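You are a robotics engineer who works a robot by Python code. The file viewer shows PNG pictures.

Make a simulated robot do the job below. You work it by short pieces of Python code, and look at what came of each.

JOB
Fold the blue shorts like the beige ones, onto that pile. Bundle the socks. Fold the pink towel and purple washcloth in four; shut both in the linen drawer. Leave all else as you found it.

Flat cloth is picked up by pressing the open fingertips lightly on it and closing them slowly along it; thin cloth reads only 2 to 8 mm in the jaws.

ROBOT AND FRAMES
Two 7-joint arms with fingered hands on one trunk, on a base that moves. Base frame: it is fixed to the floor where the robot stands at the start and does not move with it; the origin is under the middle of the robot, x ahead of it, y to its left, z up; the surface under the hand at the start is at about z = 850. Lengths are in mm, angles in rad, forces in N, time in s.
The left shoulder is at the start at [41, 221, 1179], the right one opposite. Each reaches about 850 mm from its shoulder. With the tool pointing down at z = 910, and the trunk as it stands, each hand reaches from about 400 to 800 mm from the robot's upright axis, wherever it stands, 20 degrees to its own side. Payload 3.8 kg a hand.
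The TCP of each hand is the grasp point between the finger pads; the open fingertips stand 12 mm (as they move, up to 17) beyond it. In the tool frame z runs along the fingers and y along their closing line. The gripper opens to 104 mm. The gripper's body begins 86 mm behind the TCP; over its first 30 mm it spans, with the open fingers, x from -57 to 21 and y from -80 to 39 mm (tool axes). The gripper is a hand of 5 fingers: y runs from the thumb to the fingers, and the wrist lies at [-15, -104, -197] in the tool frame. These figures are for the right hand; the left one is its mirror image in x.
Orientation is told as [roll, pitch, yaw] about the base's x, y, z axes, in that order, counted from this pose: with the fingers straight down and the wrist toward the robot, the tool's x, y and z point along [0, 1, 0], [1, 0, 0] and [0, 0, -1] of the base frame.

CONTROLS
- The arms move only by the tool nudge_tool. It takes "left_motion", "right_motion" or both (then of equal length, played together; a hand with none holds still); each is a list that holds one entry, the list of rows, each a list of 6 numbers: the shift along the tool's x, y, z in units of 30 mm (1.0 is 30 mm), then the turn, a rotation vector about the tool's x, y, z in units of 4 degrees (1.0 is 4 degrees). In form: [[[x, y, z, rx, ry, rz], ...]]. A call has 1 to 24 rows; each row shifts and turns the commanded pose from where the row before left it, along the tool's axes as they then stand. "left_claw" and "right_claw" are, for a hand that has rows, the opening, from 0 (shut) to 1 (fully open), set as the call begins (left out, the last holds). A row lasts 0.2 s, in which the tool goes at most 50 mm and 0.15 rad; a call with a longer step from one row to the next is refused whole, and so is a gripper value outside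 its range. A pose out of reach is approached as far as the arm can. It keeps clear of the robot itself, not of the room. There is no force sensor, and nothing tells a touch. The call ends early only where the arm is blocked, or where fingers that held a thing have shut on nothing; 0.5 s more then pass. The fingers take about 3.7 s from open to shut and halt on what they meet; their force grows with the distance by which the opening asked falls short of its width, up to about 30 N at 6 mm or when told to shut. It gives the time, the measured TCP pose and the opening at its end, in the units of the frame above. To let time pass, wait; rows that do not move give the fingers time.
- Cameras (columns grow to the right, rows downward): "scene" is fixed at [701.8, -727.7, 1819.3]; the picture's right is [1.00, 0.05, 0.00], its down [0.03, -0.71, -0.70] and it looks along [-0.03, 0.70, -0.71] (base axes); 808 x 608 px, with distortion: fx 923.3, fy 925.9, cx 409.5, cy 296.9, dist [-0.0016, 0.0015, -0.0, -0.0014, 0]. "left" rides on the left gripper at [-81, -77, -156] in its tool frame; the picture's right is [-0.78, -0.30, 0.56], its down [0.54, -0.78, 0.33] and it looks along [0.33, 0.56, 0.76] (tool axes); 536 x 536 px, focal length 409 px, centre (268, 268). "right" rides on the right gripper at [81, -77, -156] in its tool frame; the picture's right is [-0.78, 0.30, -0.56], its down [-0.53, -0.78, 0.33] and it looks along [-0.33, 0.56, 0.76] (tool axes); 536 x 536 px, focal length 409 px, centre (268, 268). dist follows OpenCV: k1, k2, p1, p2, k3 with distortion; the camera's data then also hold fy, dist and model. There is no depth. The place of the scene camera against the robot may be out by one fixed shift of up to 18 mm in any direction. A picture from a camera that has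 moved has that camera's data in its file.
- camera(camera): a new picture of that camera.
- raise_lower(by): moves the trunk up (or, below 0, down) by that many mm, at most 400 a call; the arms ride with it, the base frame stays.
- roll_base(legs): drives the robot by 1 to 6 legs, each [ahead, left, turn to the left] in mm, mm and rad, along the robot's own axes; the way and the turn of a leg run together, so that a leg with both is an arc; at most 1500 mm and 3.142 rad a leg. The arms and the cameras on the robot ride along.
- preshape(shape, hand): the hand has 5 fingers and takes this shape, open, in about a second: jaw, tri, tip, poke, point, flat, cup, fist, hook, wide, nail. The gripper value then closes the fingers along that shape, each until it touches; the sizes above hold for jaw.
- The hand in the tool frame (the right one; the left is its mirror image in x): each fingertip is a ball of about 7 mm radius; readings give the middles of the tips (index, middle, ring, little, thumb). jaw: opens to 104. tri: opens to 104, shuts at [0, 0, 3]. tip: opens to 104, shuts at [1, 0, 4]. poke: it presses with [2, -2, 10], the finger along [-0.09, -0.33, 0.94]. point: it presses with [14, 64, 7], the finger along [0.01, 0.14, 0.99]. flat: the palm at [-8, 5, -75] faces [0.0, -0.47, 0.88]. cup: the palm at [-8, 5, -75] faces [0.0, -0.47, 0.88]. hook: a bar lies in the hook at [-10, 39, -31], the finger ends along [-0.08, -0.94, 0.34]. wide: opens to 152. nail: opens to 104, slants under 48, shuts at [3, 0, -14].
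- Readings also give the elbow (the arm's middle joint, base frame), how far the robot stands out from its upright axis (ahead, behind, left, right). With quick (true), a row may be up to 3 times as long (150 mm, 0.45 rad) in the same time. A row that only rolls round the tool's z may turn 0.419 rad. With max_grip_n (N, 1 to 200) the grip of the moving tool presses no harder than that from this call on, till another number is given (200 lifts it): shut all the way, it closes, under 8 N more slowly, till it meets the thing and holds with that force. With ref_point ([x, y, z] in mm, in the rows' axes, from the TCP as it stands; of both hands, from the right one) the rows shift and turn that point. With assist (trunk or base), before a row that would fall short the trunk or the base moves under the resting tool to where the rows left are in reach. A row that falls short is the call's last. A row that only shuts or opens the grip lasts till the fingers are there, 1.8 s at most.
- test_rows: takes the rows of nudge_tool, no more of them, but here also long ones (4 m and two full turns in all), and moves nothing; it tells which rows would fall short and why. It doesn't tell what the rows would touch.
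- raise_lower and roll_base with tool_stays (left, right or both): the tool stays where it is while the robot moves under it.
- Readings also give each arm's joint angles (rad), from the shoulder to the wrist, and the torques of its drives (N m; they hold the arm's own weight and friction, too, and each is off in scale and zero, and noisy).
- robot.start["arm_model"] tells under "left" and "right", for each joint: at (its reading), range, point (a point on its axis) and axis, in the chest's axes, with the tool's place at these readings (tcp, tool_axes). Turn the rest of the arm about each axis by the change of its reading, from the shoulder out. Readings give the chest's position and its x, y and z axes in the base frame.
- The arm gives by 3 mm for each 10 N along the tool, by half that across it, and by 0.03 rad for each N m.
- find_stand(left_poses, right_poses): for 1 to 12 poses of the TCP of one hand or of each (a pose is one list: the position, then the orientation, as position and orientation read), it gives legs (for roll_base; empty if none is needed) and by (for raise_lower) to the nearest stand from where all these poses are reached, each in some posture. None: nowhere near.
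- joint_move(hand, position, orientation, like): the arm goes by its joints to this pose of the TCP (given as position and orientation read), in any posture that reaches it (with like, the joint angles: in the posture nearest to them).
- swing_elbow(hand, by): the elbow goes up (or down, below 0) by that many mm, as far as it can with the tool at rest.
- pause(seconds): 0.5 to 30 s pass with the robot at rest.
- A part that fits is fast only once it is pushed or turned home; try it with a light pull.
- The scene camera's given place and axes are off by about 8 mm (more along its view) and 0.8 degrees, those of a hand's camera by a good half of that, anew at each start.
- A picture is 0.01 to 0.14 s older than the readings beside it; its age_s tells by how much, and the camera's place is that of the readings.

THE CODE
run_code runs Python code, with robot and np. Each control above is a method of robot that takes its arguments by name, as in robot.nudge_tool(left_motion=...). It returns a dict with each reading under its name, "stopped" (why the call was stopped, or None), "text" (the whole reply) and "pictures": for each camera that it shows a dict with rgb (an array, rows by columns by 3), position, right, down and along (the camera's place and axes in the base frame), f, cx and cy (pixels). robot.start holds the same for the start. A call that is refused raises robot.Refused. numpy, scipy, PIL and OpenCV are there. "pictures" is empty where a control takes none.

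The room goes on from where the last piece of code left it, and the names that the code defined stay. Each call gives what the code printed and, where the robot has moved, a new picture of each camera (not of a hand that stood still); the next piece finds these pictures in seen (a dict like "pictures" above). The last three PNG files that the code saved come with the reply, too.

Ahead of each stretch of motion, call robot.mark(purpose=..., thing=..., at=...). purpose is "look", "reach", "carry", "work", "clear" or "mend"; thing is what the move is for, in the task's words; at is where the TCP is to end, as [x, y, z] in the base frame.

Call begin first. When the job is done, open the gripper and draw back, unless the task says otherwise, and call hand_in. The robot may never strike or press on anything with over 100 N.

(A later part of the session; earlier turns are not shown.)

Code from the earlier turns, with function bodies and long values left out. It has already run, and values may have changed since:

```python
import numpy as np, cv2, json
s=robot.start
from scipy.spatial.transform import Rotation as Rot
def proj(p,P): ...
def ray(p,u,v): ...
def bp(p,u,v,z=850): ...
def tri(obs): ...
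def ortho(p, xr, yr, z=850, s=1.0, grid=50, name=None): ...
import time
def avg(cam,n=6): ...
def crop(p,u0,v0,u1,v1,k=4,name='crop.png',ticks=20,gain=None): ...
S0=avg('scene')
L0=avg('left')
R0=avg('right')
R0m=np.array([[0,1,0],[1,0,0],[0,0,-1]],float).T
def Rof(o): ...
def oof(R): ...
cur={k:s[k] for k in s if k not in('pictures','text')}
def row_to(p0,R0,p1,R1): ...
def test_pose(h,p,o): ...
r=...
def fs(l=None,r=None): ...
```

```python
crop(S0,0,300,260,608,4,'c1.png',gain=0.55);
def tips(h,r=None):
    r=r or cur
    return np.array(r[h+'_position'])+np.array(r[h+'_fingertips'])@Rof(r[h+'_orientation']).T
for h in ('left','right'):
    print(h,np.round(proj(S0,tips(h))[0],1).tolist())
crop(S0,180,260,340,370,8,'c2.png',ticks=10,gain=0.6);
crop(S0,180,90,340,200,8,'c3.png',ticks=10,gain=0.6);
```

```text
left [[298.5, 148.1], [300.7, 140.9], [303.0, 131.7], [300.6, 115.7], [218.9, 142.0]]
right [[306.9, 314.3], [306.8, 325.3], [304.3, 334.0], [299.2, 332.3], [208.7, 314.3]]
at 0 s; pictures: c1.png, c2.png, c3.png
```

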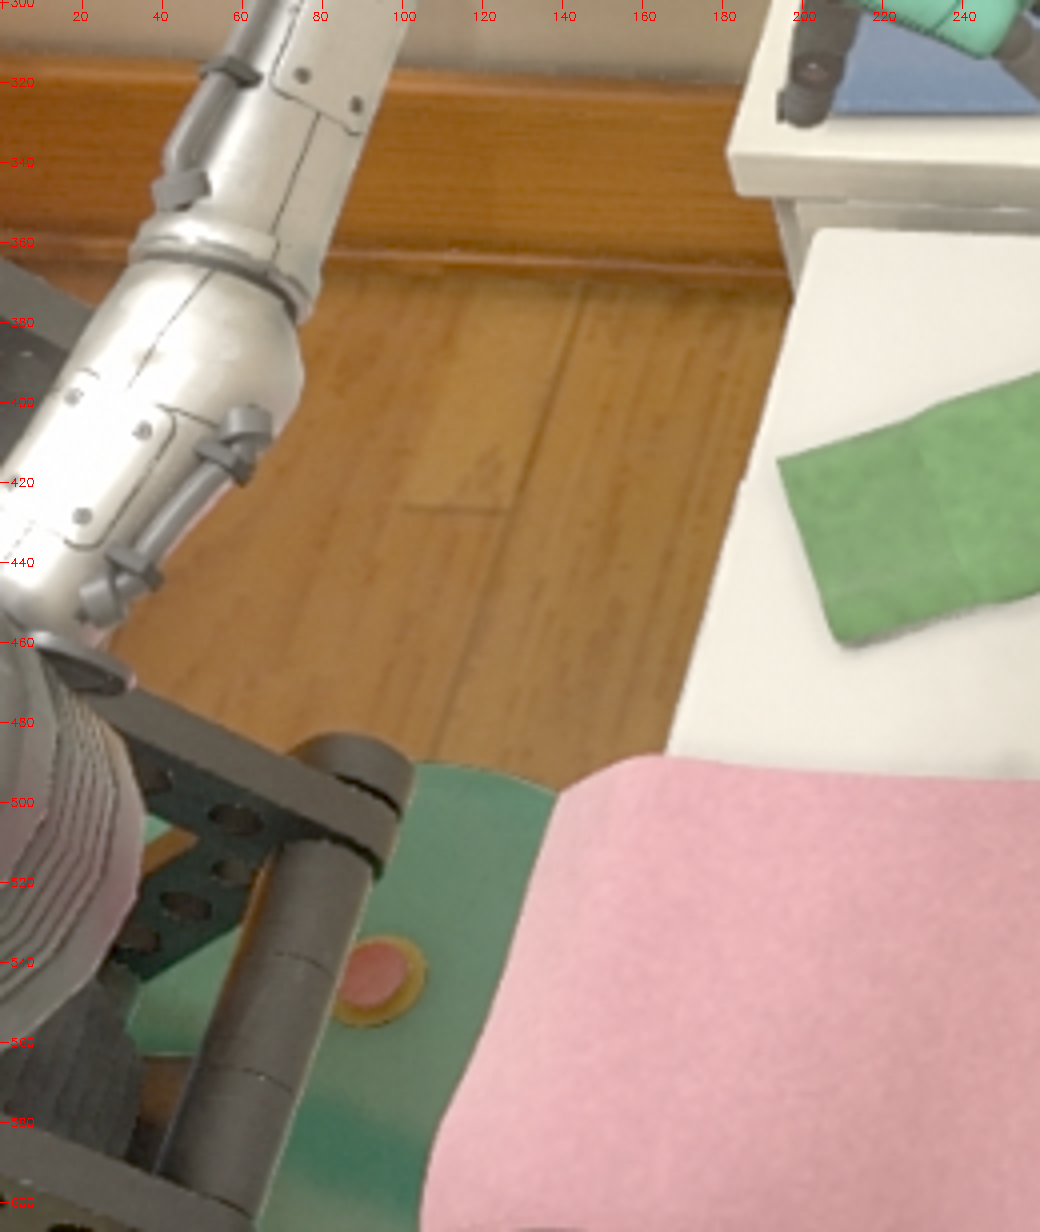

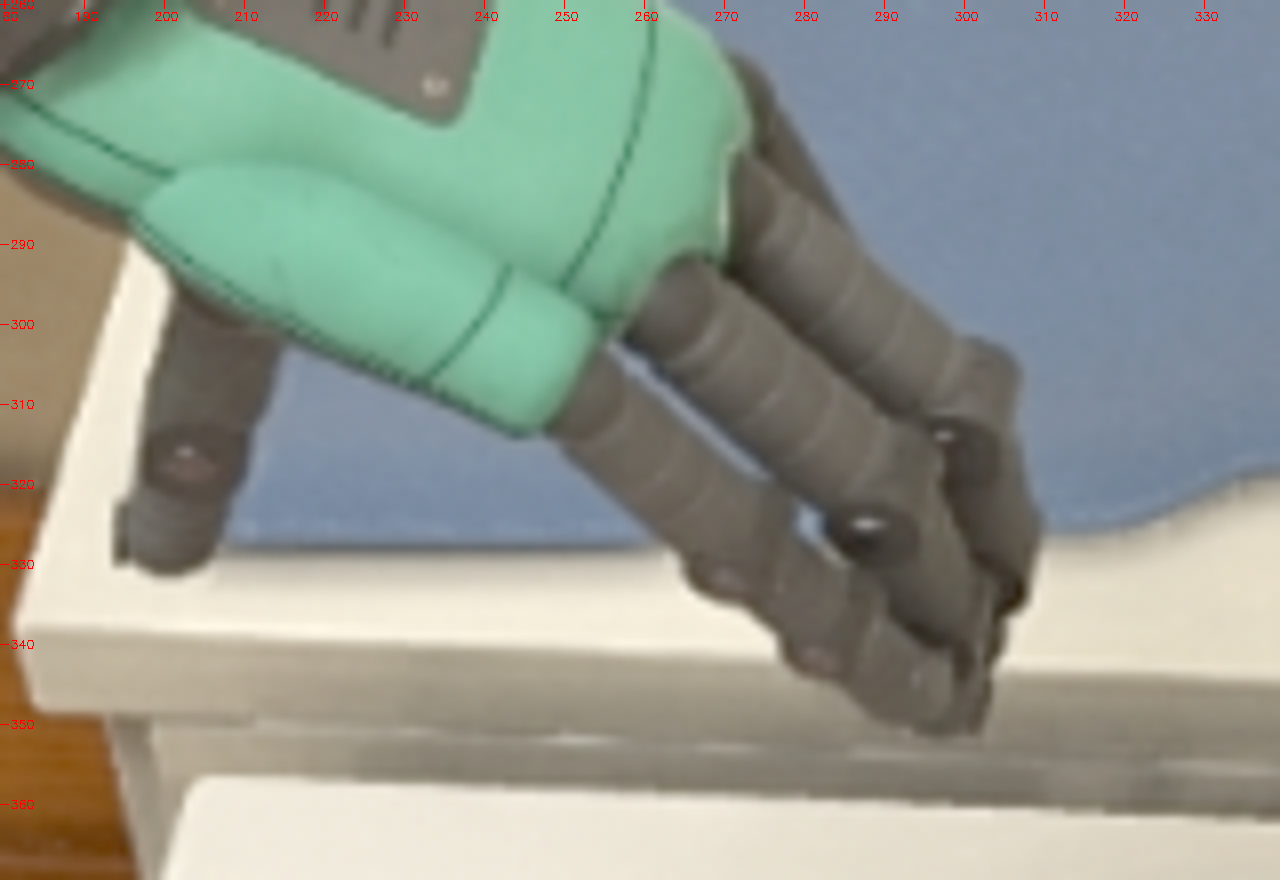

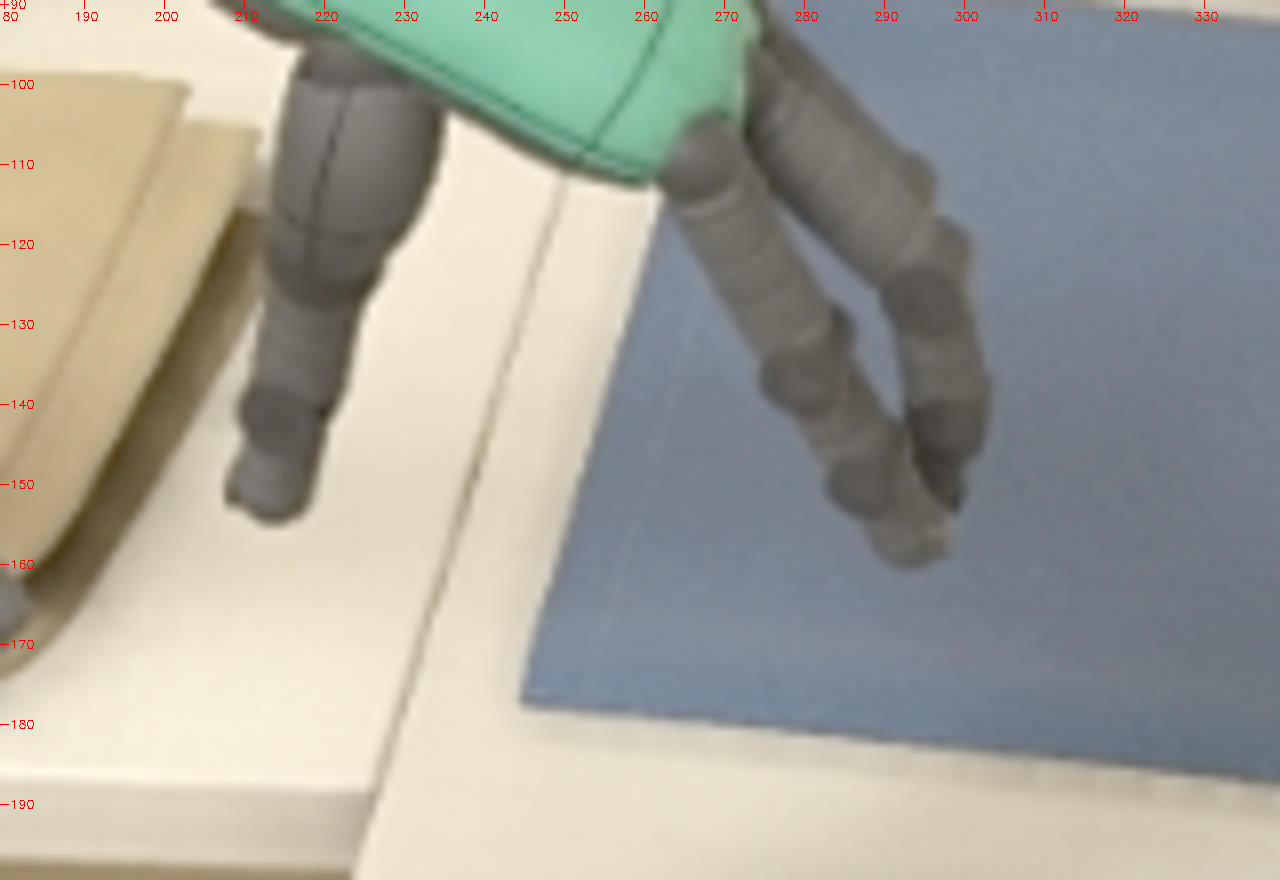

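```python
crop(S0,230,110,550,300,5,'c1.png',ticks=10,gain=0.7);
crop(S0,180,350,520,500,5,'c2.png',ticks=10);
crop(L0,160,10,380,536,3,'c3.png',ticks=10,gain=0.7);
```

```text
at 0 s; pictures: c1.png, c2.png, c3.png
```

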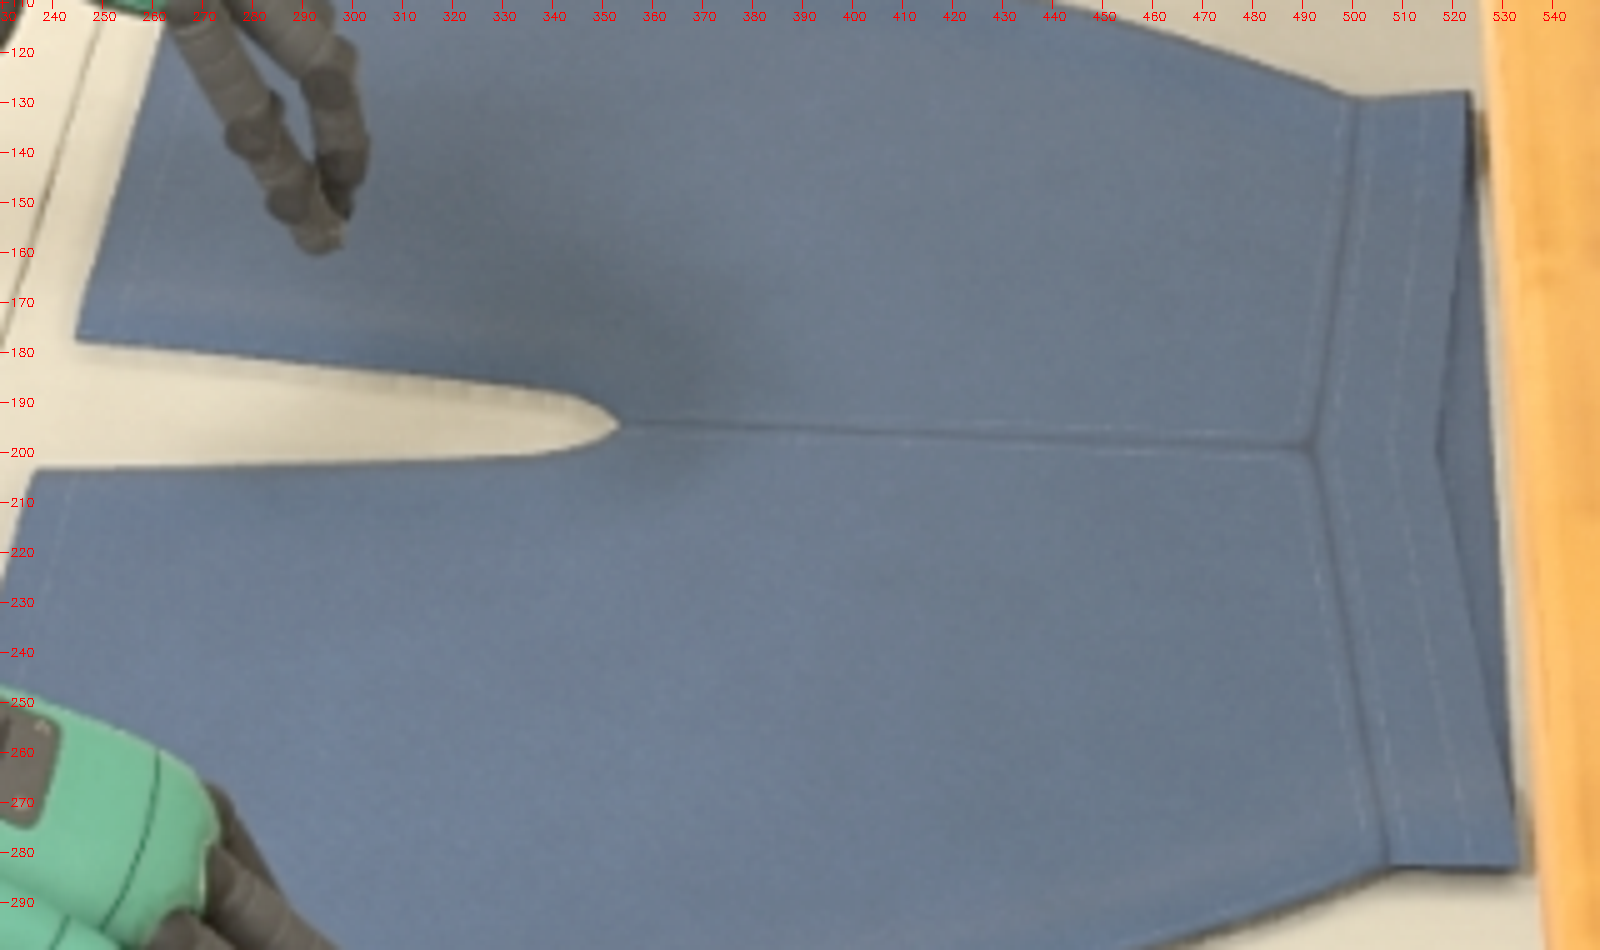

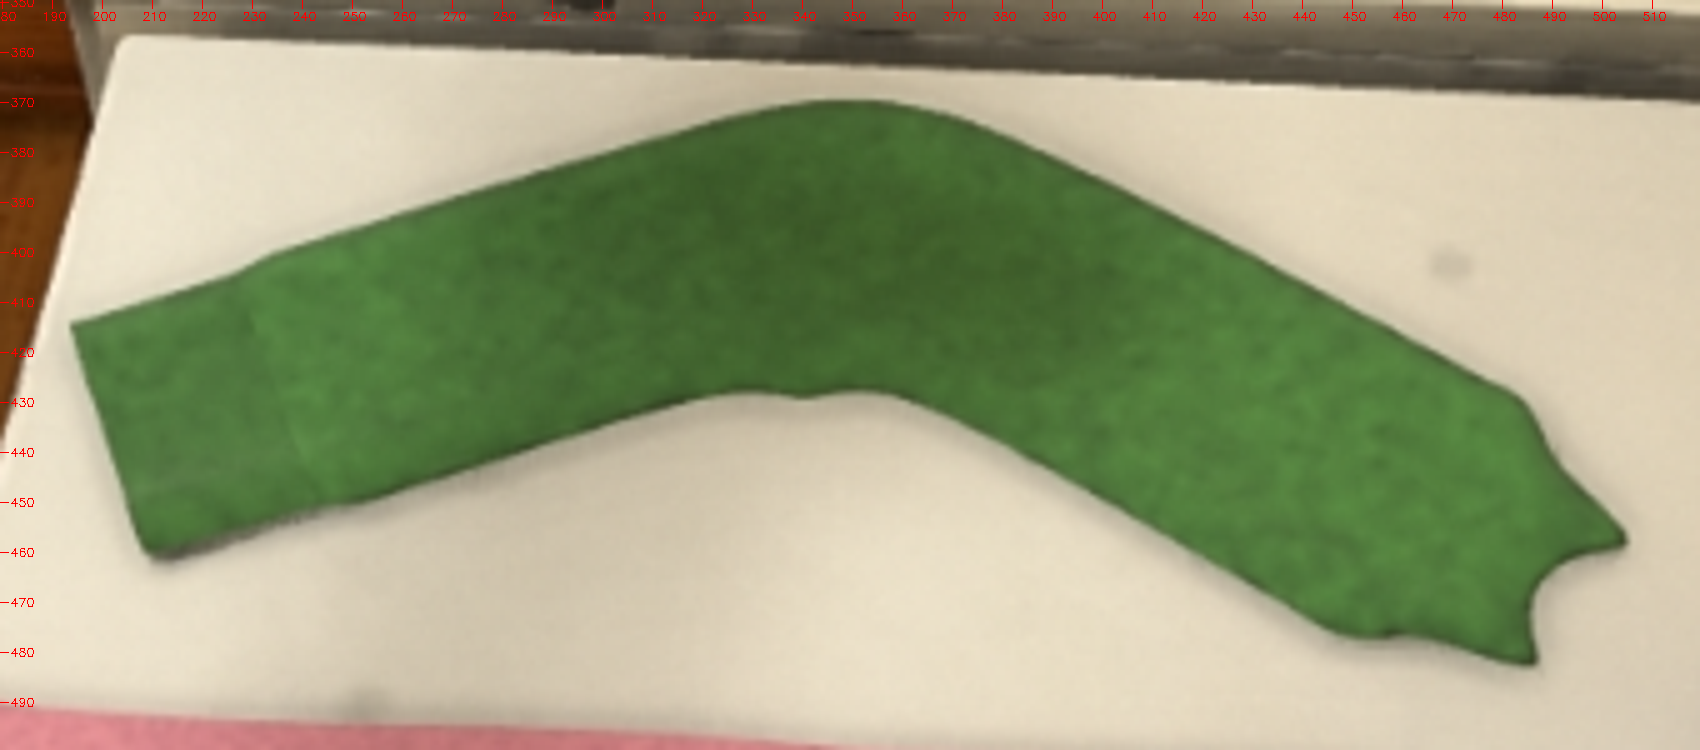

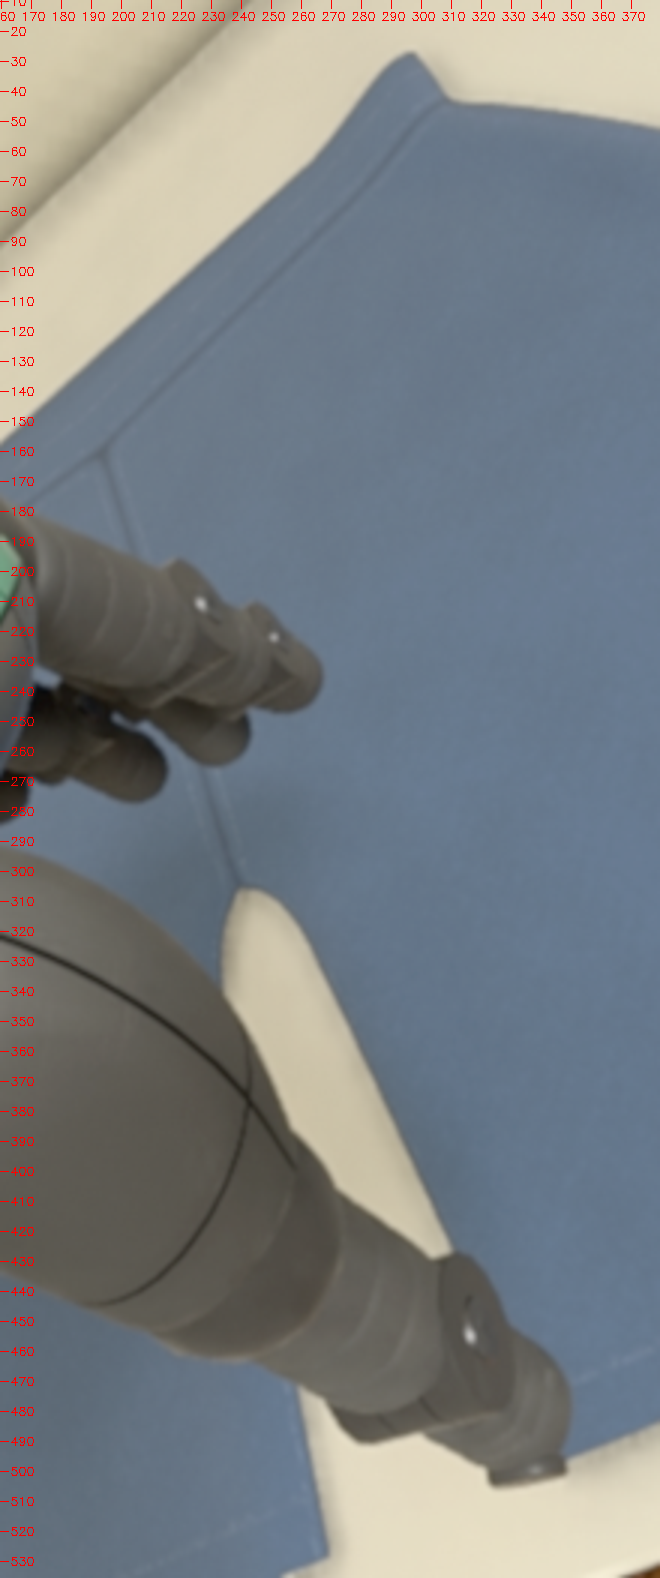

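```python
from scipy.optimize import least_squares
def adj(p,x):
    q=dict(p); Rm=Rot.from_rotvec(x[3:6]).as_matrix()
    q['position']=p['position']+x[:3]
    for k in('right','down','along'): q[k]=Rm@p[k]
    return q
# (scene uv, cam, uv)
pairs=[((353.3,194.3),'L',(240,305.5)),((244.6,177.5),'L',(269.5,528)),((492,199),'L',(194,161)),((507,282.5),'L',(308.5,42.5)),
       ((193.8,414.5),'R',(86.5,519)),((504.8,457.8),'R',(298.5,164.5)),((486.7,482),'R',(316.5,197)),((469.8,402.5),'R',(228.3,143))]
fixed=[(tips('right')[4],(201,325.5)),(tips('left')[4],(213.5,150)),(tips('left')[0],(293,155)),(tips('right')[2],(298,345.5))]
def res(x):
    S=adj(S0,x[:6]);L=adj(L0,x[6:12]);R=adj(R0,x[12:18]);X=x[18:].reshape(-1,3)
    r=[x[:3]/11,x[3:6]/0.011,x[6:9]/3.5,x[9:12]/0.007,x[12:15]/3.5,x[15:18]/0.007]
    for (suv,c,uv),P in zip(pairs,X):
        r.append((proj(S,P)[0]-suv)/0.6); r.append((proj(L if c=='L' else R,P)[0]-uv)/1.0)
    for P,uv in fixed: r.append((proj(S,P)[0]-uv)/1.8)
    r.append([(X[0,2]-X[1,2])/3,(X[0,2]-X[2,2])/3,(X[4,2]-X[7,2]-4)/2.5,(X[5,2]-X[7,2]-4)/2.5,(X[6,2]-X[7,2]-4)/2.5])
    return np.concatenate(r)
x0=np.concatenate([np.zeros(18)]+[bp(S0,*p[0]) for p in pairs])
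f=least_squares(res,x0); x=f.x
np.set_printoptions(suppress=True,precision=3,linewidth=160)
print(f.cost,x[:6],x[6:12],x[12:18]); print(x[18:].reshape(-1,3))
SC=x[:6].copy()
S1=adj(S0,SC)
print('tips in hand cams',proj(L0,tips('left'))[0].round(1).tolist(),proj(R0,tips('right'))[0].round(1).tolist())
print('wall/floor',[bp(S1,u,v,0) for u,v in((100,367),(190,370))])
ortho(S1,(-100,1000),(-300,850),855,1.2,name='o_scene.png');
```

```text
4.711429641666909 [ 3.641 11.114  5.457  0.002 -0.006  0.002] [ 1.417 -0.371 -1.317  0.001  0.001 -0.005] [-1.094 -2.437 -2.555 -0.004  0.006 -0.   ]
[[559.154 463.113 857.349]
 [372.231 498.469 856.259]
 [787.184 463.524 857.788]
 [806.844 266.21  862.129]
 [392.228   5.486 854.094]
 [797.505 -40.096 854.207]
 [773.944 -77.654 854.21 ]
 [753.279  47.135 851.116]]
tips in hand cams [[250.3, 247.6], [226.2, 262.1], [198.3, 274.8], [157.4, 284.2], [318.6, 484.0]] [[287.4, 245.8], [308.6, 260.5], [336.2, 275.1], [379.2, 281.6], [217.6, 478.6]]
wall/floor [array([-156.2,  777.8,    0. ]), array([ 76.7, 780.6,  -0. ])]
at 0 s; pictures: o_scene.png
```

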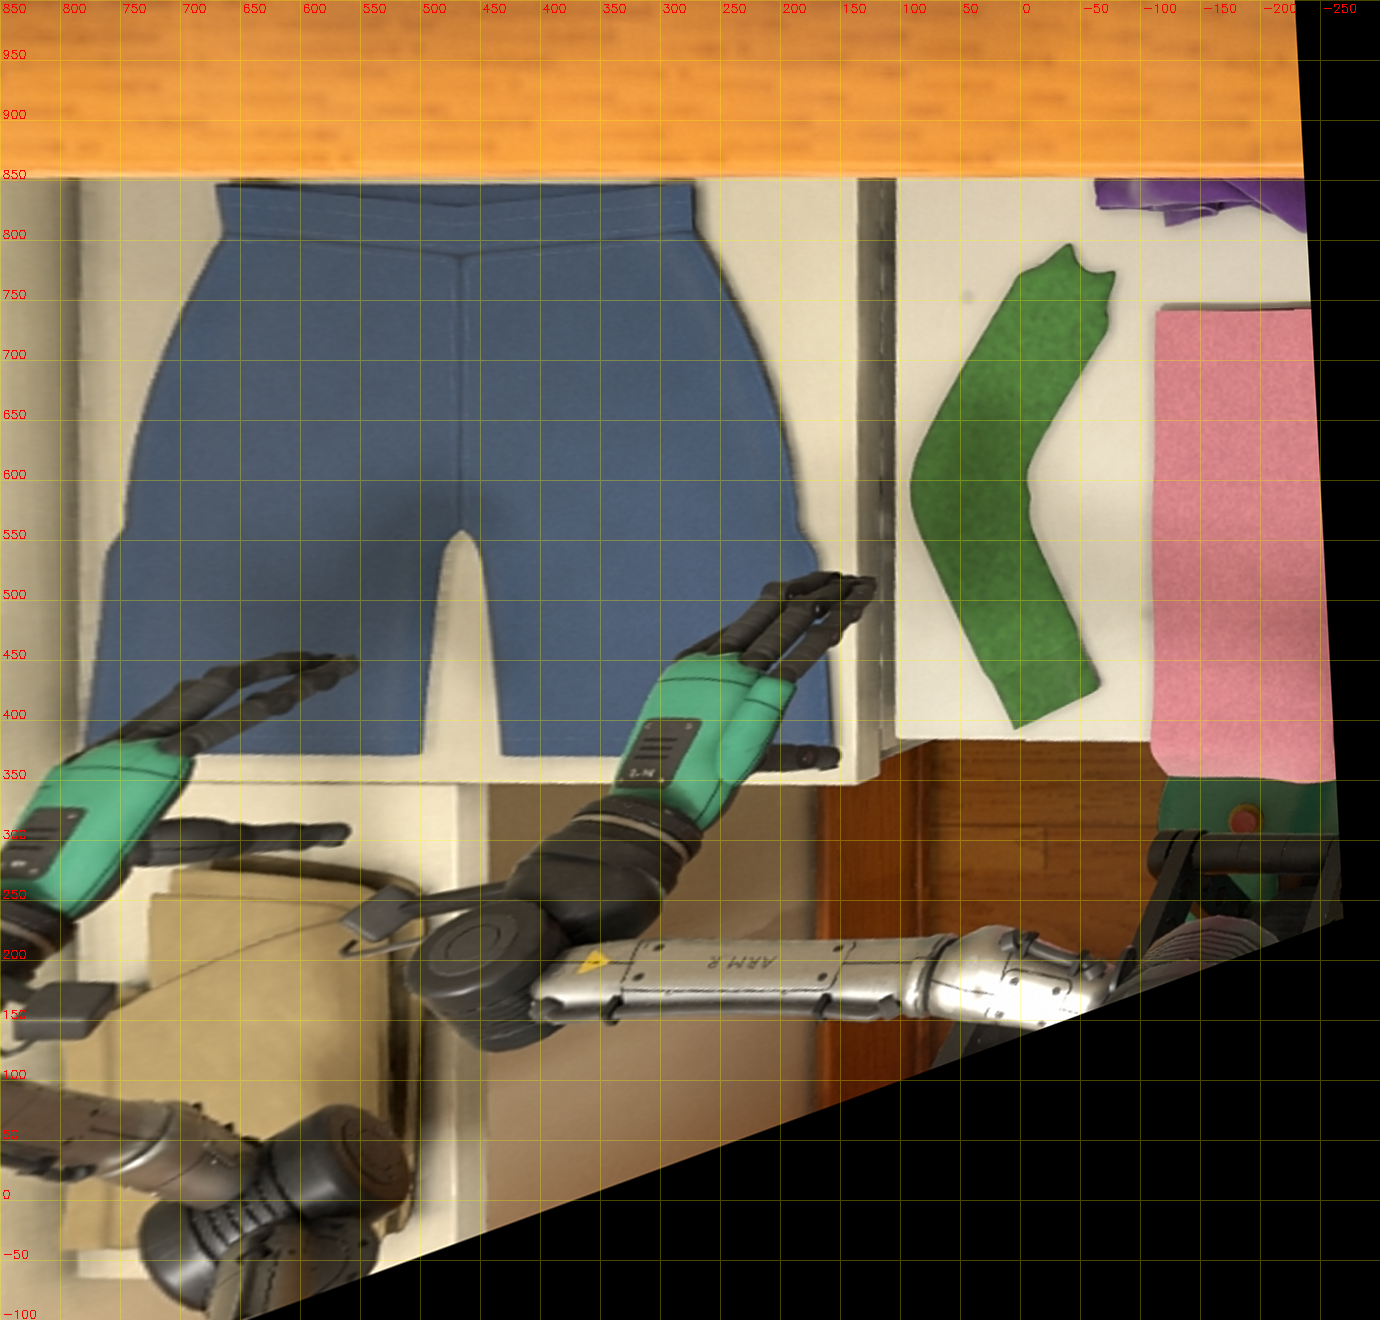

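```python
for z in (400,500,550,600,650,700):
    print(z,'knee far end',bp(S1,87,492,z),'mid',bp(S1,70,553,z),'near',bp(S1,50,610,z),'link',bp(S1,30,472,z),bp(S1,0,585,z))
for z in (150,200,250,300,350):
    print(z,'base',bp(S1,103,490,z),bp(S1,120,492,z),bp(S1,138,497,z),'estop',bp(S1,94,544,z))
AM=s['arm_model']
def fk(h,q):
    m=AM[h]; T=np.eye(4); pts=[];axs=[]
    for i in range(7):
        a=np.array(m['axis'][i]);a=a/np.linalg.norm(a);p=np.array(m['point'][i])
        pts.append(T[:3,:3]@p+T[:3,3]);axs.append(T[:3,:3]@a)
        Rm=cv2.Rodrigues(a*(q[i]-m['at'][i]))[0];A=np.eye(4);A[:3,:3]=Rm;A[:3,3]=p-Rm@p;T=T@A
    Rt=np.array(m['tool_axes']).T; U,_,V=np.linalg.svd(Rt);Rt=U@V
    return T[:3,:3]@np.array(m['tcp'])+T[:3,3],T[:3,:3]@Rt,np.array(pts),np.array(axs)
def chest(r=None):
    r=r or cur; Rm=np.array(r['chest axes']).T;U,_,V=np.linalg.svd(Rm); return np.array(r['chest position']),U@V
def chest_for(bx,by,hd,z=1182.7,pitch=0.108,ahead=3.4):
    Rz=Rot.from_euler('z',hd).as_matrix()
    return np.array([bx,by,0])+Rz@np.array([ahead,0,z]),Rz@Rot.from_euler('y',pitch).as_matrix()
def ik(h,p,R,q0,ch,it=80,elb=None):
    cp,cR=ch; pl=cR.T@(np.asarray(p,float)-cp); Rl=cR.T@R
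    q=np.array(q0,float); rg=np.array(AM[h]['range'])
    for k in range(it):
        t,Rt,pts,axs=fk(h,q)
        e=np.concatenate([(pl-t)/200,cv2.Rodrigues(Rl@Rt.T)[0].ravel()])
        J=np.vstack([np.cross(axs,t-pts).T/200,axs.T])
        Ji=J.T@np.linalg.inv(J@J.T+1e-3*np.eye(6))
        dq=Ji@e
        if elb is not None and k<it-10:
            Je=np.zeros((3,7));Je[:,:3]=np.cross(axs[:3],pts[3]-pts[:3]).T/200
            g=(cR@Je)[2]*(elb-(cR@pts[3]+cp)[2])/200
            dq+=(np.eye(7)-np.linalg.pinv(J)@J)@g*0.7
        n=np.abs(dq).max()
        if n>0.25: dq*=0.25/n
        q=np.clip(q+dq,rg[:,0]+0.03,rg[:,1]-0.03)
        if n<1e-4: break
    t,Rt,pts,axs=fk(h,q)
    return q,np.linalg.norm(pl-t),np.linalg.norm(cv2.Rodrigues(Rl@Rt.T)[0]),pts@cR.T+cp
for h in('left','right'):
    t,Rt,pts,axs=fk(h,cur[h+'_joint angles']);cp,cR=chest()
    print(h,cR@t+cp,cur[h+'_position'],(pts@cR.T+cp)[[1,3,5]], 'j7 axis in tool',Rt.T@axs[6])
```

```text
400 knee far end [ 92.2 162.3 400. ] mid [ 98.7  42.6 400. ] near [ 97.5 -59.1 400. ] link [-23.5 198.3 400. ] [  1.3 -20.8 400. ]
500 knee far end [135.2 100.6 500. ] mid [141.3 -10.7 500. ] near [ 140.2 -105.2  500. ] link [ 27.6 134.1 500. ] [ 50.7 -69.6 500. ]
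550 knee far end [156.7  69.8 550. ] mid [162.6 -37.3 550. ] near [ 161.5 -128.3  550. ] link [ 53.2 102.  550. ] [ 75.4 -94.  550. ]
600 knee far end [178.3  38.9 600. ] mid [183.8 -64.  600. ] near [ 182.9 -151.4  600. ] link [ 78.8  69.9 600. ] [ 100.1 -118.4  600. ]
650 knee far end [199.8   8.1 650. ] mid [205.1 -90.6 650. ] near [ 204.2 -174.4  650. ] link [104.4  37.7 650. ] [ 124.8 -142.9  650. ]
700 knee far end [221.3 -22.7 700. ] mid [ 226.4 -117.2  700. ] near [ 225.5 -197.5  700. ] link [130.    5.6 700. ] [ 149.6 -167.3  700. ]
150 base [ 16.7 323.2 150. ] [ 53.7 320.3 150. ] [ 94.5 310.3 150. ] estop [ 34.2 198.  150. ]
200 base [ 37.2 292.1 200. ] [ 73.1 289.3 200. ] [112.7 279.7 200. ] estop [ 54.2 170.7 200. ]
250 base [ 57.8 261.1 250. ] [ 92.6 258.4 250. ] [130.9 249.  250. ] estop [ 74.2 143.4 250. ]
300 base [ 78.4 230.  300. ] [112.  227.4 300. ] [149.2 218.4 300. ] estop [ 94.3 116.1 300. ]
350 base [ 98.9 199.  350. ] [131.5 196.4 350. ] [167.4 187.7 350. ] estop [114.3  88.8 350. ]
left [ 428.297  367.274 1011.525] [428.7, 366.7, 1011.0] [[  41.099  221.2   1178.684]
 [  89.04   437.885  986.504]
 [ 324.791  381.244 1209.281]] j7 axis in tool [ 0.    -0.602 -0.799]
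right [ 486.322   11.621 1024.168] [486.1, 11.9, 1023.4] [[  41.09  -221.    1178.629]
 [ 315.862 -317.694 1142.785]
 [ 380.872   -4.428 1220.74 ]] j7 axis in tool [0.    0.602 0.799]
at 0 s; pictures: none, as the robot has not moved
```

```python
import re
def kind(t):
    if t.startswith('every'): return 0
    m=re.search(r'is in reach with the trunk moved by (-?[\d.]+)',t)
    return float(m.group(1)) if m else None
t0=time.time()
for z in (500,650,800,950,1100):
    out=[];last='x'
    for x in range(560,900,10):
        k=kind(test_pose('left',[x,236,z],[0,0,0]))
        if k!=last: out.append((x,k)); last=k
        if k is None and len(out)>1: break
    print(z,out)
print(time.time()-t0)
```

```text
500 [(560, -100.0), (630, -150.0), (700, -200.0), (760, -250.0), (860, None)]
650 [(560, 0), (680, -100.0), (720, -150.0), (770, -200.0), (810, -250.0), (840, -200.0), (850, -250.0), (880, None)]
800 [(560, 0), (750, -100.0), (760, -150.0), (790, -200.0), (810, -250.0), (830, -200.0), (860, -250.0), (870, None)]
950 [(560, 0), (770, -50.0), (790, -100.0), (810, -150.0), (820, None)]
1100 [(560, 0), (760, -50.0), (770, None)]
18.393711805343628
at 0 s; pictures: scene
```

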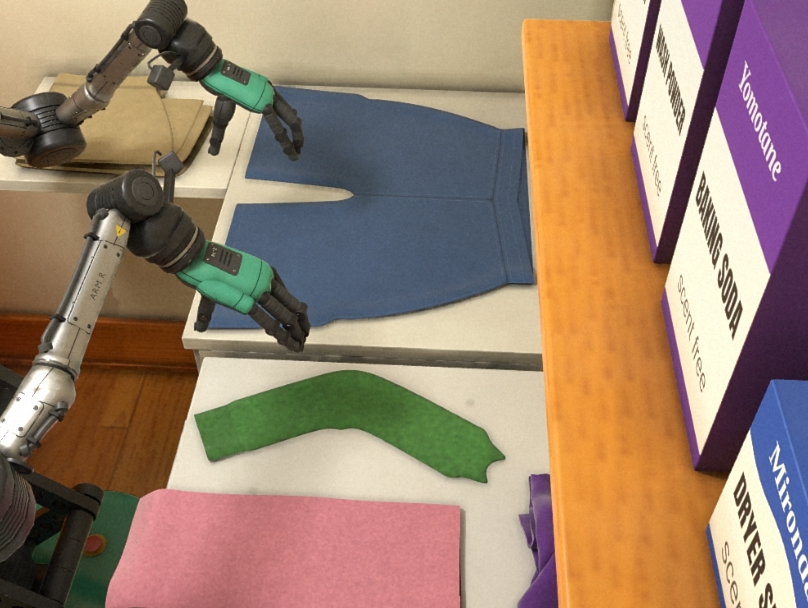

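```python
def Rh(h,yaw,fwd=0.0,side=0.0):
    # yaw about z; fwd>0: fingers lean forward (along the closing line); side>0: little-finger side up
    sg=1 if h=='left' else -1
    return Rot.from_euler('z',yaw).as_matrix()@Rot.from_euler('y',-fwd).as_matrix()@Rot.from_euler('x',sg*side).as_matrix()@R0m
def segd(a0,a1,b0,b1):
    t=np.linspace(0,1,12)[:,None];A=a0+t*(a1-a0);d=b1-b0
    u=np.clip(((A-b0)@d)/max(d@d,1e-9),0,1)[:,None]
    return np.linalg.norm(A-(b0+u*d),axis=1).min()
def caps(h,pts,p,R):
    sg=-1 if h=='left' else 1; p=np.asarray(p,float)
    T=lambda v:p+R@np.array([sg*v[0],v[1],v[2]])
    return [(pts[1],pts[3],52),(pts[3],pts[5],45),(pts[5],T((-15,-30,-100)),50),(T((-15,0,-80)),T((-12,10,-20)),42),(T((81,-77,-156)),T((40,-77,-165)),28)]
def armdist(c1,c2): return min(segd(a[0],a[1],b[0],b[1])-a[2]-b[2] for a in c1 for b in c2)
def chm(bx,by,hd,dz=0): return chest_for(bx,by,hd,1182.7+dz,0.108-0.001*dz,3.4-0.38*dz)
QL=np.array(cur['left_joint angles']);QR=np.array(cur['right_joint angles'])
QRm=np.array([0.6,0.7,-0.2,1.8,-0.6,-1.5,0])
print(Rh('left',0,0,0.4)[:,2],Rh('right',0,0,0.4)[:,2])
def evalpair(ch,pl,Rl,pr,Rr,eL=1100,eR=1100,v=True):
    ql,el,al,ptl=ik('left',pl,Rl,QL,ch,elb=eL); qr,er,ar,ptr=ik('right',pr,Rr,QR,ch,elb=eR)
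    d=armdist(caps('left',ptl,pl,Rl),caps('right',ptr,pr,Rr))
    if v: print('  L err %.0f %.2f ext %.0f'%(el,al,np.linalg.norm(ptl[5]-ptl[1])),ql.round(2),ptl[3].round(0),'\n  R err %.0f %.2f ext %.0f'%(er,ar,np.linalg.norm(ptr[5]-ptr[1])),qr.round(2),ptr[3].round(0),'gap %.0f'%d)
    return el,er,d
for (by,hd,dz) in ((250,1.2,0),(250,1.0,-100),(220,1.1,-100)):
    print('pick',by,hd,dz); evalpair(chm(-20,by,hd,dz),[400,725,865],Rh('left',1.5),[820,625,865],Rh('right',1.3,0,0.25))
for (by,hd,dz) in ((0,1.0,-100),(-50,1.0,-100),(-100,1.0,-100),(50,0.6,-100),(0,0.7,-100),(0,0.8,0)):
    print('mid',by,hd,dz); evalpair(chm(-20,by,hd,dz),[400,330,980],Rh('left',1.3,0.2),[820,290,880],Rh('right',1.1,0.4,0.25))
    print('end',by,hd,dz); evalpair(chm(-20,by,hd,dz),[400,180,880],Rh('left',1.2,0.4),[700,-100,980],Rh('right',0.4,0.3,0.))
```

```text
[ 0.     0.389 -0.921] [ 0.    -0.389 -0.921]
pick 250 1.2 0
  L err 223 0.31 ext 623 [ 1.39 -0.37 -1.38  0.23  0.51 -1.25  1.36] [   5.  557. 1110.] 
  R err 45 0.03 ext 621 [ 1.32  0.8  -1.12  0.33  1.59 -0.77 -0.84] [ 457.  338. 1112.] gap 165
pick 250 1.0 -100
  L err 0 0.00 ext 571 [ 1.89 -0.15 -1.78  1.01  1.14 -1.5   1.7 ] [  51.  637. 1100.] 
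  R err 26 0.01 ext 622 [ 1.72  0.51 -1.35  0.11  1.68 -0.92 -0.89] [ 453.  362. 1065.] gap 163
pick 220 1.1 -100
  L err 0 0.00 ext 604 [ 1.9  -0.37 -1.9   0.69  1.28 -1.36  1.53] [  55.  565. 1098.] 
  R err 27 0.01 ext 621 [ 1.68  0.7  -1.3   0.32  1.57 -0.91 -0.75] [ 471.  332. 1059.] gap 165
mid 0 1.0 -100
  L err 0 0.00 ext 516 [ 1.85 -0.24 -1.41  1.38  0.76 -1.95  1.69] [  69.  365. 1100.] 
  R err 0 0.00 ext 545 [ 2.08  1.2  -2.18  1.2   1.55 -0.25  0.  ] [ 500.  -88. 1096.] gap 168
end 0 1.0 -100
  L err 106 0.18 ext 505 [ 1.8  -0.37 -1.73  1.44  0.73 -1.98  2.08] [  91.  335. 1076.] 
  R err 0 0.00 ext 377 [ 1.69  2.44 -1.36  2.04  1.46 -0.75  0.3 ] [ 276. -337. 1100.] gap 119
mid -50 1.0 -100
  L err 0 0.00 ext 520 [ 1.85 -0.16 -1.41  1.36  0.75 -1.87  1.62] [  53.  335. 1100.] 
  R err 0 0.00 ext 565 [ 2.02  1.04 -2.16  1.06  1.61 -0.24  0.03] [ 502.  -89. 1099.] gap 168
end -50 1.0 -100
  L err 48 0.09 ext 500 [ 1.84 -0.37 -1.75  1.47  0.74 -1.92  2.04] [  91.  285. 1084.] 
  R err 0 0.00 ext 364 [ 1.68  2.34 -1.34  2.09  1.3  -0.8   0.51] [ 304. -379. 1100.] gap 111
mid -100 1.0 -100
  L err 0 0.00 ext 528 [ 1.85 -0.09 -1.42  1.31  0.74 -1.78  1.54] [  39.  299. 1100.] 
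  R err 0 0.00 ext 590 [ 1.96  0.84 -2.2   0.85  1.86 -0.23 -0.11] [ 494.  -83. 1096.] gap 164
end -100 1.0 -100
  L err 0 0.00 ext 493 [ 1.9  -0.35 -1.79  1.51  0.78 -1.82  2.03] [  87.  239. 1100.] 
  R err 0 0.00 ext 357 [ 1.66  2.22 -1.32  2.12  1.17 -0.87  0.69] [ 337. -415. 1100.] gap 115
mid 50 0.6 -100
  L err 5 0.02 ext 441 [ 2.13  0.17 -1.66  1.76  1.22 -1.98  2.14] [ 137.  450. 1173.] 
  R err 0 0.00 ext 594 [ 1.9   0.56 -2.11  0.81  2.37 -0.26 -0.68] [ 462.  -50. 1092.] gap 141
end 50 0.6 -100
  L err 7 0.02 ext 478 [ 2.1  -0.37 -1.88  1.59  1.25 -1.98  2.46] [ 204.  311. 1148.] 
  R err 0 0.00 ext 404 [ 1.53  1.87 -1.19  1.93  1.37 -0.77  0.4 ] [ 287. -356. 1100.] gap 102
mid 0 0.7 -100
  L err 4 0.02 ext 456 [ 1.99  0.17 -1.55  1.69  1.02 -1.98  1.94] [ 105.  420. 1138.] 
  R err 0 0.00 ext 595 [ 1.91  0.59 -2.14  0.79  2.24 -0.24 -0.52] [ 471.  -61. 1092.] gap 149
end 0 0.7 -100
  L err 2 0.01 ext 471 [ 2.02 -0.32 -1.85  1.62  1.08 -1.98  2.35] [ 177.  298. 1131.] 
  R err 0 0.00 ext 386 [ 1.58  1.94 -1.24  2.    1.27 -0.81  0.53] [ 307. -383. 1100.] gap 104
mid 0 0.8 0
  L err 0 0.00 ext 497 [ 1.38 -0.01 -1.35  1.49  0.39 -1.96  1.66] [  69.  365. 1100.] 
  R err 26 0.04 ext 622 [ 1.38  0.32 -0.85  0.06  1.86 -0.44 -1.33] [ 412.   27. 1114.] gap 77
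end 0 0.8 0
  L err 0 0.00 ext 523 [ 1.4  -0.37 -1.85  1.34  0.48 -1.95  2.1 ] [ 120.  271. 1100.] 
  R err 0 0.00 ext 397 [ 2.29  2.07 -2.08  1.95  0.95 -0.83  0.47] [ 300. -374. 1100.] gap 143
at 0 s; pictures: none, as the robot has not moved
```

```python
CAM={}
for h,p in(('left',L0),('right',R0)):
    Rm=Rof(cur[h+'_orientation']);CAM[h]={'position':Rm.T@(p['position']-cur[h+'_position']),**{k:Rm.T@p[k] for k in('right','down','along')}}
def camat(h,p,R):
    c=CAM[h]; return {'position':np.asarray(p,float)+R@c['position'],**{k:R@c[k] for k in('right','down','along')},'f':409.1,'cx':268,'cy':268}
MASK={'left':np.zeros((536,536),np.uint8)}
cv2.fillPoly(MASK['left'],[np.array([(0,230),(60,195),(140,168),(230,195),(272,235),(215,280),(200,305),(270,395),(352,460),(350,508),(250,470),(105,415),(40,536),(0,536)])],1)
MASK['right']=MASK['left'][:,::-1]
def vis(h,p,R,P):
    uv,z=proj(camat(h,p,R),P); ok=(z>30)&(uv>8).all(-1)&(uv<528).all(-1)
    ui=np.clip(uv.astype(int),0,535); return ok&(MASK[h][ui[:,1],ui[:,0]]==0),z
PP=np.array([(x,500,870) for x in range(-10,280,40)]+[(275,y,870) for y in range(520,700,30)]+[(185,740,880),(-10,740,890),(130,620,890)],float)
rng=np.random.default_rng(0);cands=[]
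ch=chest()
for i in range(40000):
    p=np.array([rng.uniform(150,520),rng.uniform(350,680),rng.uniform(950,1100)]);a=(rng.uniform(0.8,2.4),rng.uniform(-0.3,0.8),rng.uniform(-0.3,0.9))
    R=Rh('left',*a);ok,z=vis('left',p,R,PP)
    if ok.mean()>0.85: cands.append((ok.mean()-z.mean()/1500-0.25*np.linalg.norm(Rot.from_matrix(R@R0m.T).as_rotvec()),p,a,ok.mean(),z.mean()))
cands.sort(key=lambda c:-c[0]);print(len(cands));n=0
for c in cands[:400]:
    R=Rh('left',*c[2]);q,e,ae,pts=ik('left',c[1],R,QL,ch,it=50)
    if e<2 and ae<0.02 and pts[3][2]>970:
        print(c[1].round(),np.round(c[2],2),round(c[3],2),round(c[4]),q.round(2),pts[3].round(),camat('left',c[1],R)['position'].round());n+=1
        if n>10:break
```

```text
4982
[ 229.  437. 1043.] [ 1.1  -0.27  0.8 ] 1.0 389 [ 0.3   2.02 -0.21  2.34  1.52 -1.98  1.34] [  47.  487. 1303.] [ 353.  306. 1113.]
[259. 545. 977.] [ 1.36 -0.17  0.89] 1.0 293 [-0.05  1.84 -0.15  1.91  1.23 -1.98  1.28] [  82.  504. 1247.] [ 413.  441. 1025.]
[ 208.  531. 1082.] [ 0.82 -0.24  0.28] 0.88 376 [-1.07  0.99  1.73  2.29  1.22 -1.98  0.64] [ -86.  482. 1132.] [ 267.  416. 1225.]
[ 208.  452. 1066.] [ 1.26 -0.26  0.82] 1.0 367 [ 0.39  2.14 -0.31  2.3   1.63 -1.98  1.35] [  26.  473. 1329.] [ 351.  341. 1131.]
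[ 211.  450. 1065.] [ 1.27 -0.29  0.82] 1.0 371 [ 0.39  2.12 -0.3   2.28  1.65 -1.98  1.34] [  28.  475. 1326.] [ 355.  342. 1133.]
[187. 445. 985.] [1.36 0.11 0.77] 1.0 316 [ 0.03  2.08 -0.27  2.47  1.4  -1.98  1.99] [  80.  480. 1311.] [ 333.  329. 1033.]
[ 208.  450. 1050.] [ 1.3  -0.09  0.8 ] 1.0 354 [ 0.28  2.14 -0.27  2.36  1.57 -1.98  1.57] [  43.  471. 1333.] [ 353.  336. 1107.]
[ 250.  459. 1029.] [ 1.37 -0.12  0.69] 1.0 375 [ 0.19  2.01 -0.19  2.21  1.51 -1.98  1.61] [  60.  488. 1299.] [ 396.  360. 1107.]
[ 206.  450. 1025.] [1.41 0.09 0.66] 1.0 344 [ 0.26  2.12 -0.31  2.44  1.48 -1.98  1.9 ] [  47.  475. 1325.] [ 351.  342. 1091.]
[ 282.  445. 1057.] [ 0.83 -0.17  0.7 ] 0.88 403 [ 0.37  1.88 -0.16  2.36  1.27 -1.98  1.15] [  48.  501. 1267.] [ 358.  287. 1137.]
[ 298.  517. 1037.] [ 1.35 -0.03  0.6 ] 0.94 369 [ 0.17  1.9  -0.14  2.03  1.28 -1.98  1.48] [  64.  499. 1272.] [ 434.  411. 1123.]
at 0 s; pictures: none, as the robot has not moved
```

```python
from scipy.interpolate import PchipInterpolator
from scipy.ndimage import gaussian_filter1d
CMD={}
def upd(r):
    for k in r:
        if k not in('pictures','text'): cur[k]=r[k]
def meas(h): return np.array(cur[h+'_position'],float),Rof(cur[h+'_orientation'])
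def sync(*hs):
    for h in hs or('left','right'): CMD[h]=meas(h)
sync()
def dense(start,wps,blend,N=240):
    P=[start[0]]+[np.asarray(w[0],float) for w in wps];Rs=[start[1]]
    for w in wps: Rs.append(w[1] if w[1] is not None else Rs[-1])
    return np.array(P),Rs
def plan(paths,v=35,w=0.12,blend=0.25,ease=True,n=None):
    # paths: {hand:[(p,R),...]} with equal numbers of waypoints (a single waypoint is spread over the whole time)
    K=max(len(p) for p in paths.values());D={}
    for h,wps in paths.items():
        P,Rs=dense(CMD[h],wps,blend);D[h]=(P,Rot.from_matrix(np.array(Rs)))
    seg=np.full(K,1e-3)
    for h,(P,Rs) in D.items():
        if len(P)-1==K:
            seg=np.maximum(seg,np.maximum(np.linalg.norm(np.diff(P,axis=0),axis=1)/v,(Rs[:-1].inv()*Rs[1:]).magnitude()/w))
    for h,(P,Rs) in D.items():
        if len(P)-1!=K:
            need=np.maximum(np.linalg.norm(np.diff(P,axis=0),axis=1)/v,(Rs[:-1].inv()*Rs[1:]).magnitude()/w).sum()
            if need>seg.sum(): seg*=need/seg.sum()
    T=np.concatenate([[0],np.cumsum(seg)]);tot=T[-1];M=400;tt=np.linspace(0,tot,M)
    if n is None: n=int(np.ceil(tot+(1.5 if ease and tot>2 else 0)))
    n=max(n,1)
    wt=np.ones(n)
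    if ease and n>=4: wt[0]=wt[-1]=0.45; wt[1]=wt[-2]=0.85
    u=np.concatenate([[0],np.cumsum(wt)])/wt.sum()*tot
    out={}
    for h,(P,Rs) in D.items():
        Th=T if len(P)-1==K else np.linspace(0,tot,len(P))
        Q=Rs.as_quat()
        for i in range(1,len(Q)):
            if Q[i]@Q[i-1]<0:Q[i]=-Q[i]
        A=np.stack([np.interp(tt,Th,c) for c in np.hstack([P,Q]).T],1)
        if K>1 and blend:
            sg=blend*seg.min()/tot*M;pad=min(int(4*sg)+1,M-1)
            B=np.vstack([2*A[0]-A[pad:0:-1],A,2*A[-1]-A[-2:-pad-2:-1]]);A=gaussian_filter1d(B,max(sg,0.01),axis=0,mode='nearest')[pad:pad+M]
        A=np.stack([np.interp(u,tt,c) for c in A.T],1)
        poses=[(a[:3],Rot.from_quat(a[3:]).as_matrix()) for a in A]
        poses[0]=CMD[h];poses[-1]=(P[-1],Rs[-1].as_matrix());out[h]=poses
    return out
def rows_of(ps): return [[float(x) for x in row_to(ps[i][0],ps[i][1],ps[i+1][0],ps[i+1][1])] for i in range(len(ps)-1)]
def test(pl):
    n=len(next(iter(pl.values())))-1;st=max(1,int(np.ceil(n/24)))
    idx=list(range(0,n,st))+[n]
    r=robot.test_rows(**{h+'_motion':[rows_of([ps[i] for i in idx])] for h,ps in pl.items()})
    t='\n'.join(l for l in r['text'].split('\n') if 'fingertips' not in l);print(n,'rows:',t);return t.startswith('every')
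def sim(pl,v=True):
    ch=chest();res={}
    for h,ps in pl.items():
        q=np.array(cur[h+'_joint angles']);L=[]
        for p,R in ps:
            q,e,a,pts=ik(h,p,R,q,ch,it=25);L.append((q,e,pts,caps(h,pts,p,R)))
        res[h]=L
        if v: print(h,'maxerr %.0f'%max(l[1] for l in L),'min elbow z %.0f'%min(l[2][3][2] for l in L),'end q',L[-1][0].round(2),'elbow',L[-1][2][3].round(),'ext %.0f'%np.linalg.norm(L[-1][2][5]-L[-1][2][1]))
    if len(res)==2 and v: print('arm gap %.0f'%min(armdist(a[3],b[3]) for a,b in zip(res['left'],res['right'])))
    return res
def state(hs=('left','right')):
    for h in hs:
        p,R=meas(h);print(h,p,'d',(p-CMD[h][0]).round(1),'ang %.3f'%np.linalg.norm(Rot.from_matrix(R@CMD[h][1].T).as_rotvec()),'gap',cur[h+'_finger_gap'],'q',np.round(cur[h+'_joint angles'],2),'elb',np.round(cur[h+'_elbow']))
    print('t',cur['t'],'base',cur['robot x, y, heading'],'chest',cur['chest position'],'trunk',cur['trunk travel left (down, up)'])
LAST={}
def run(pl,lc=None,rc=None,quiet=False,**kw):
    n=len(next(iter(pl.values())))-1;k=int(np.ceil(n/24));sz=int(np.ceil(n/k))
    for i in range(0,n,sz):
        a={h+'_motion':[rows_of(ps[i:i+sz+1])] for h,ps in pl.items()}
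        if i==0:
            if lc is not None:a['left_claw']=float(np.clip(lc/104,0,1))
            if rc is not None:a['right_claw']=float(np.clip(rc/104,0,1))
        r=robot.nudge_tool(**a,**kw);upd(r);LAST['r']=r
        for h,ps in pl.items(): CMD[h]=ps[min(i+sz,n)]
        if r['stopped']:
            print('STOPPED',r['stopped']);state(list(pl));sync(*pl);return False
    if not quiet: state(list(pl))
    return True
def other(r):
    upd(r);LAST['r']=r
    if r['stopped']: print('STOPPED',r['stopped'])
    sync();state()
def scene(n=4): return adj(avg('scene',n),SC)
for a in ((1.35,0.1,0.5),(1.3,0.2,0.6),(1.45,0.2,0.5)):
  for p in ([330,520,1010],[350,540,990]):
    pl=plan({'left':[(p,Rh('left',*a))],'right':[([640,-380,1040],Rh('right',0.1))]})
    print(a,p,vis('left',p,Rh('left',*a),PP)[0].astype(int));test(pl);sim(pl)
```

```text
(1.35, 0.1, 0.5) [330, 520, 1010] [0 0 0 0 1 1 1 1 1 1 1 1 1 1 1 0 0]
14 rows: every row is in reach
left maxerr 11 min elbow z 986 end q [-0.08  1.81  0.07  2.03  1.09 -1.98  1.61] elbow [  83.  505. 1242.] ext 378
right maxerr 0 min elbow z 1142 end q [ 1.48  0.99 -1.1   1.28  1.29 -1.2   0.14] elbow [ 222. -451. 1157.] ext 533
arm gap 145
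(1.35, 0.1, 0.5) [350, 540, 990] [0 0 0 0 0 0 1 1 1 1 1 1 1 1 1 0 0]
14 rows: every row is in reach
left maxerr 30 min elbow z 986 end q [ 0.94  1.47 -0.84  1.92  0.76 -1.98  1.41] elbow [  92.  510. 1159.] ext 405
right maxerr 0 min elbow z 1142 end q [ 1.48  0.99 -1.1   1.28  1.29 -1.2   0.14] elbow [ 222. -451. 1157.] ext 533
arm gap 145
(1.3, 0.2, 0.6) [330, 520, 1010] [0 0 0 0 0 1 1 1 1 1 1 1 1 1 1 0 0]
14 rows: every row is in reach
left maxerr 63 min elbow z 986 end q [ 1.36  1.47 -1.29  2.05  0.73 -1.98  1.43] elbow [  98.  509. 1169.] ext 373
right maxerr 0 min elbow z 1142 end q [ 1.48  0.99 -1.1   1.28  1.29 -1.2   0.14] elbow [ 222. -451. 1157.] ext 533
arm gap 145
(1.3, 0.2, 0.6) [350, 540, 990] [0 0 0 0 0 0 0 1 1 1 1 1 1 1 1 0 0]
14 rows: every row is in reach
left maxerr 43 min elbow z 986 end q [ 1.27  1.44 -1.25  1.93  0.67 -1.98  1.39] elbow [ 107.  507. 1161.] ext 402
right maxerr 0 min elbow z 1142 end q [ 1.48  0.99 -1.1   1.28  1.29 -1.2   0.14] elbow [ 222. -451. 1157.] ext 533
arm gap 145
(1.45, 0.2, 0.5) [330, 520, 1010] [0 0 0 0 1 1 1 1 1 1 1 1 1 1 1 0 1]
15 rows: every row is in reach
left maxerr 66 min elbow z 986 end q [ 1.48  1.47 -1.38  2.02  0.82 -1.98  1.59] elbow [  98.  509. 1173.] ext 382
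right maxerr 0 min elbow z 1142 end q [ 1.48  0.99 -1.1   1.28  1.29 -1.2   0.14] elbow [ 222. -451. 1157.] ext 533
arm gap 145
(1.45, 0.2, 0.5) [350, 540, 990] [0 0 0 0 0 0 1 1 1 1 1 1 1 1 1 0 0]
15 rows: every row is in reach
left maxerr 45 min elbow z 986 end q [ 1.42  1.44 -1.38  1.9   0.76 -1.98  1.55] elbow [ 107.  507. 1167.] ext 411
right maxerr 0 min elbow z 1142 end q [ 1.48  0.99 -1.1   1.28  1.29 -1.2   0.14] elbow [ 222. -451. 1157.] ext 533
arm gap 145
at 0 s; pictures: scene
```

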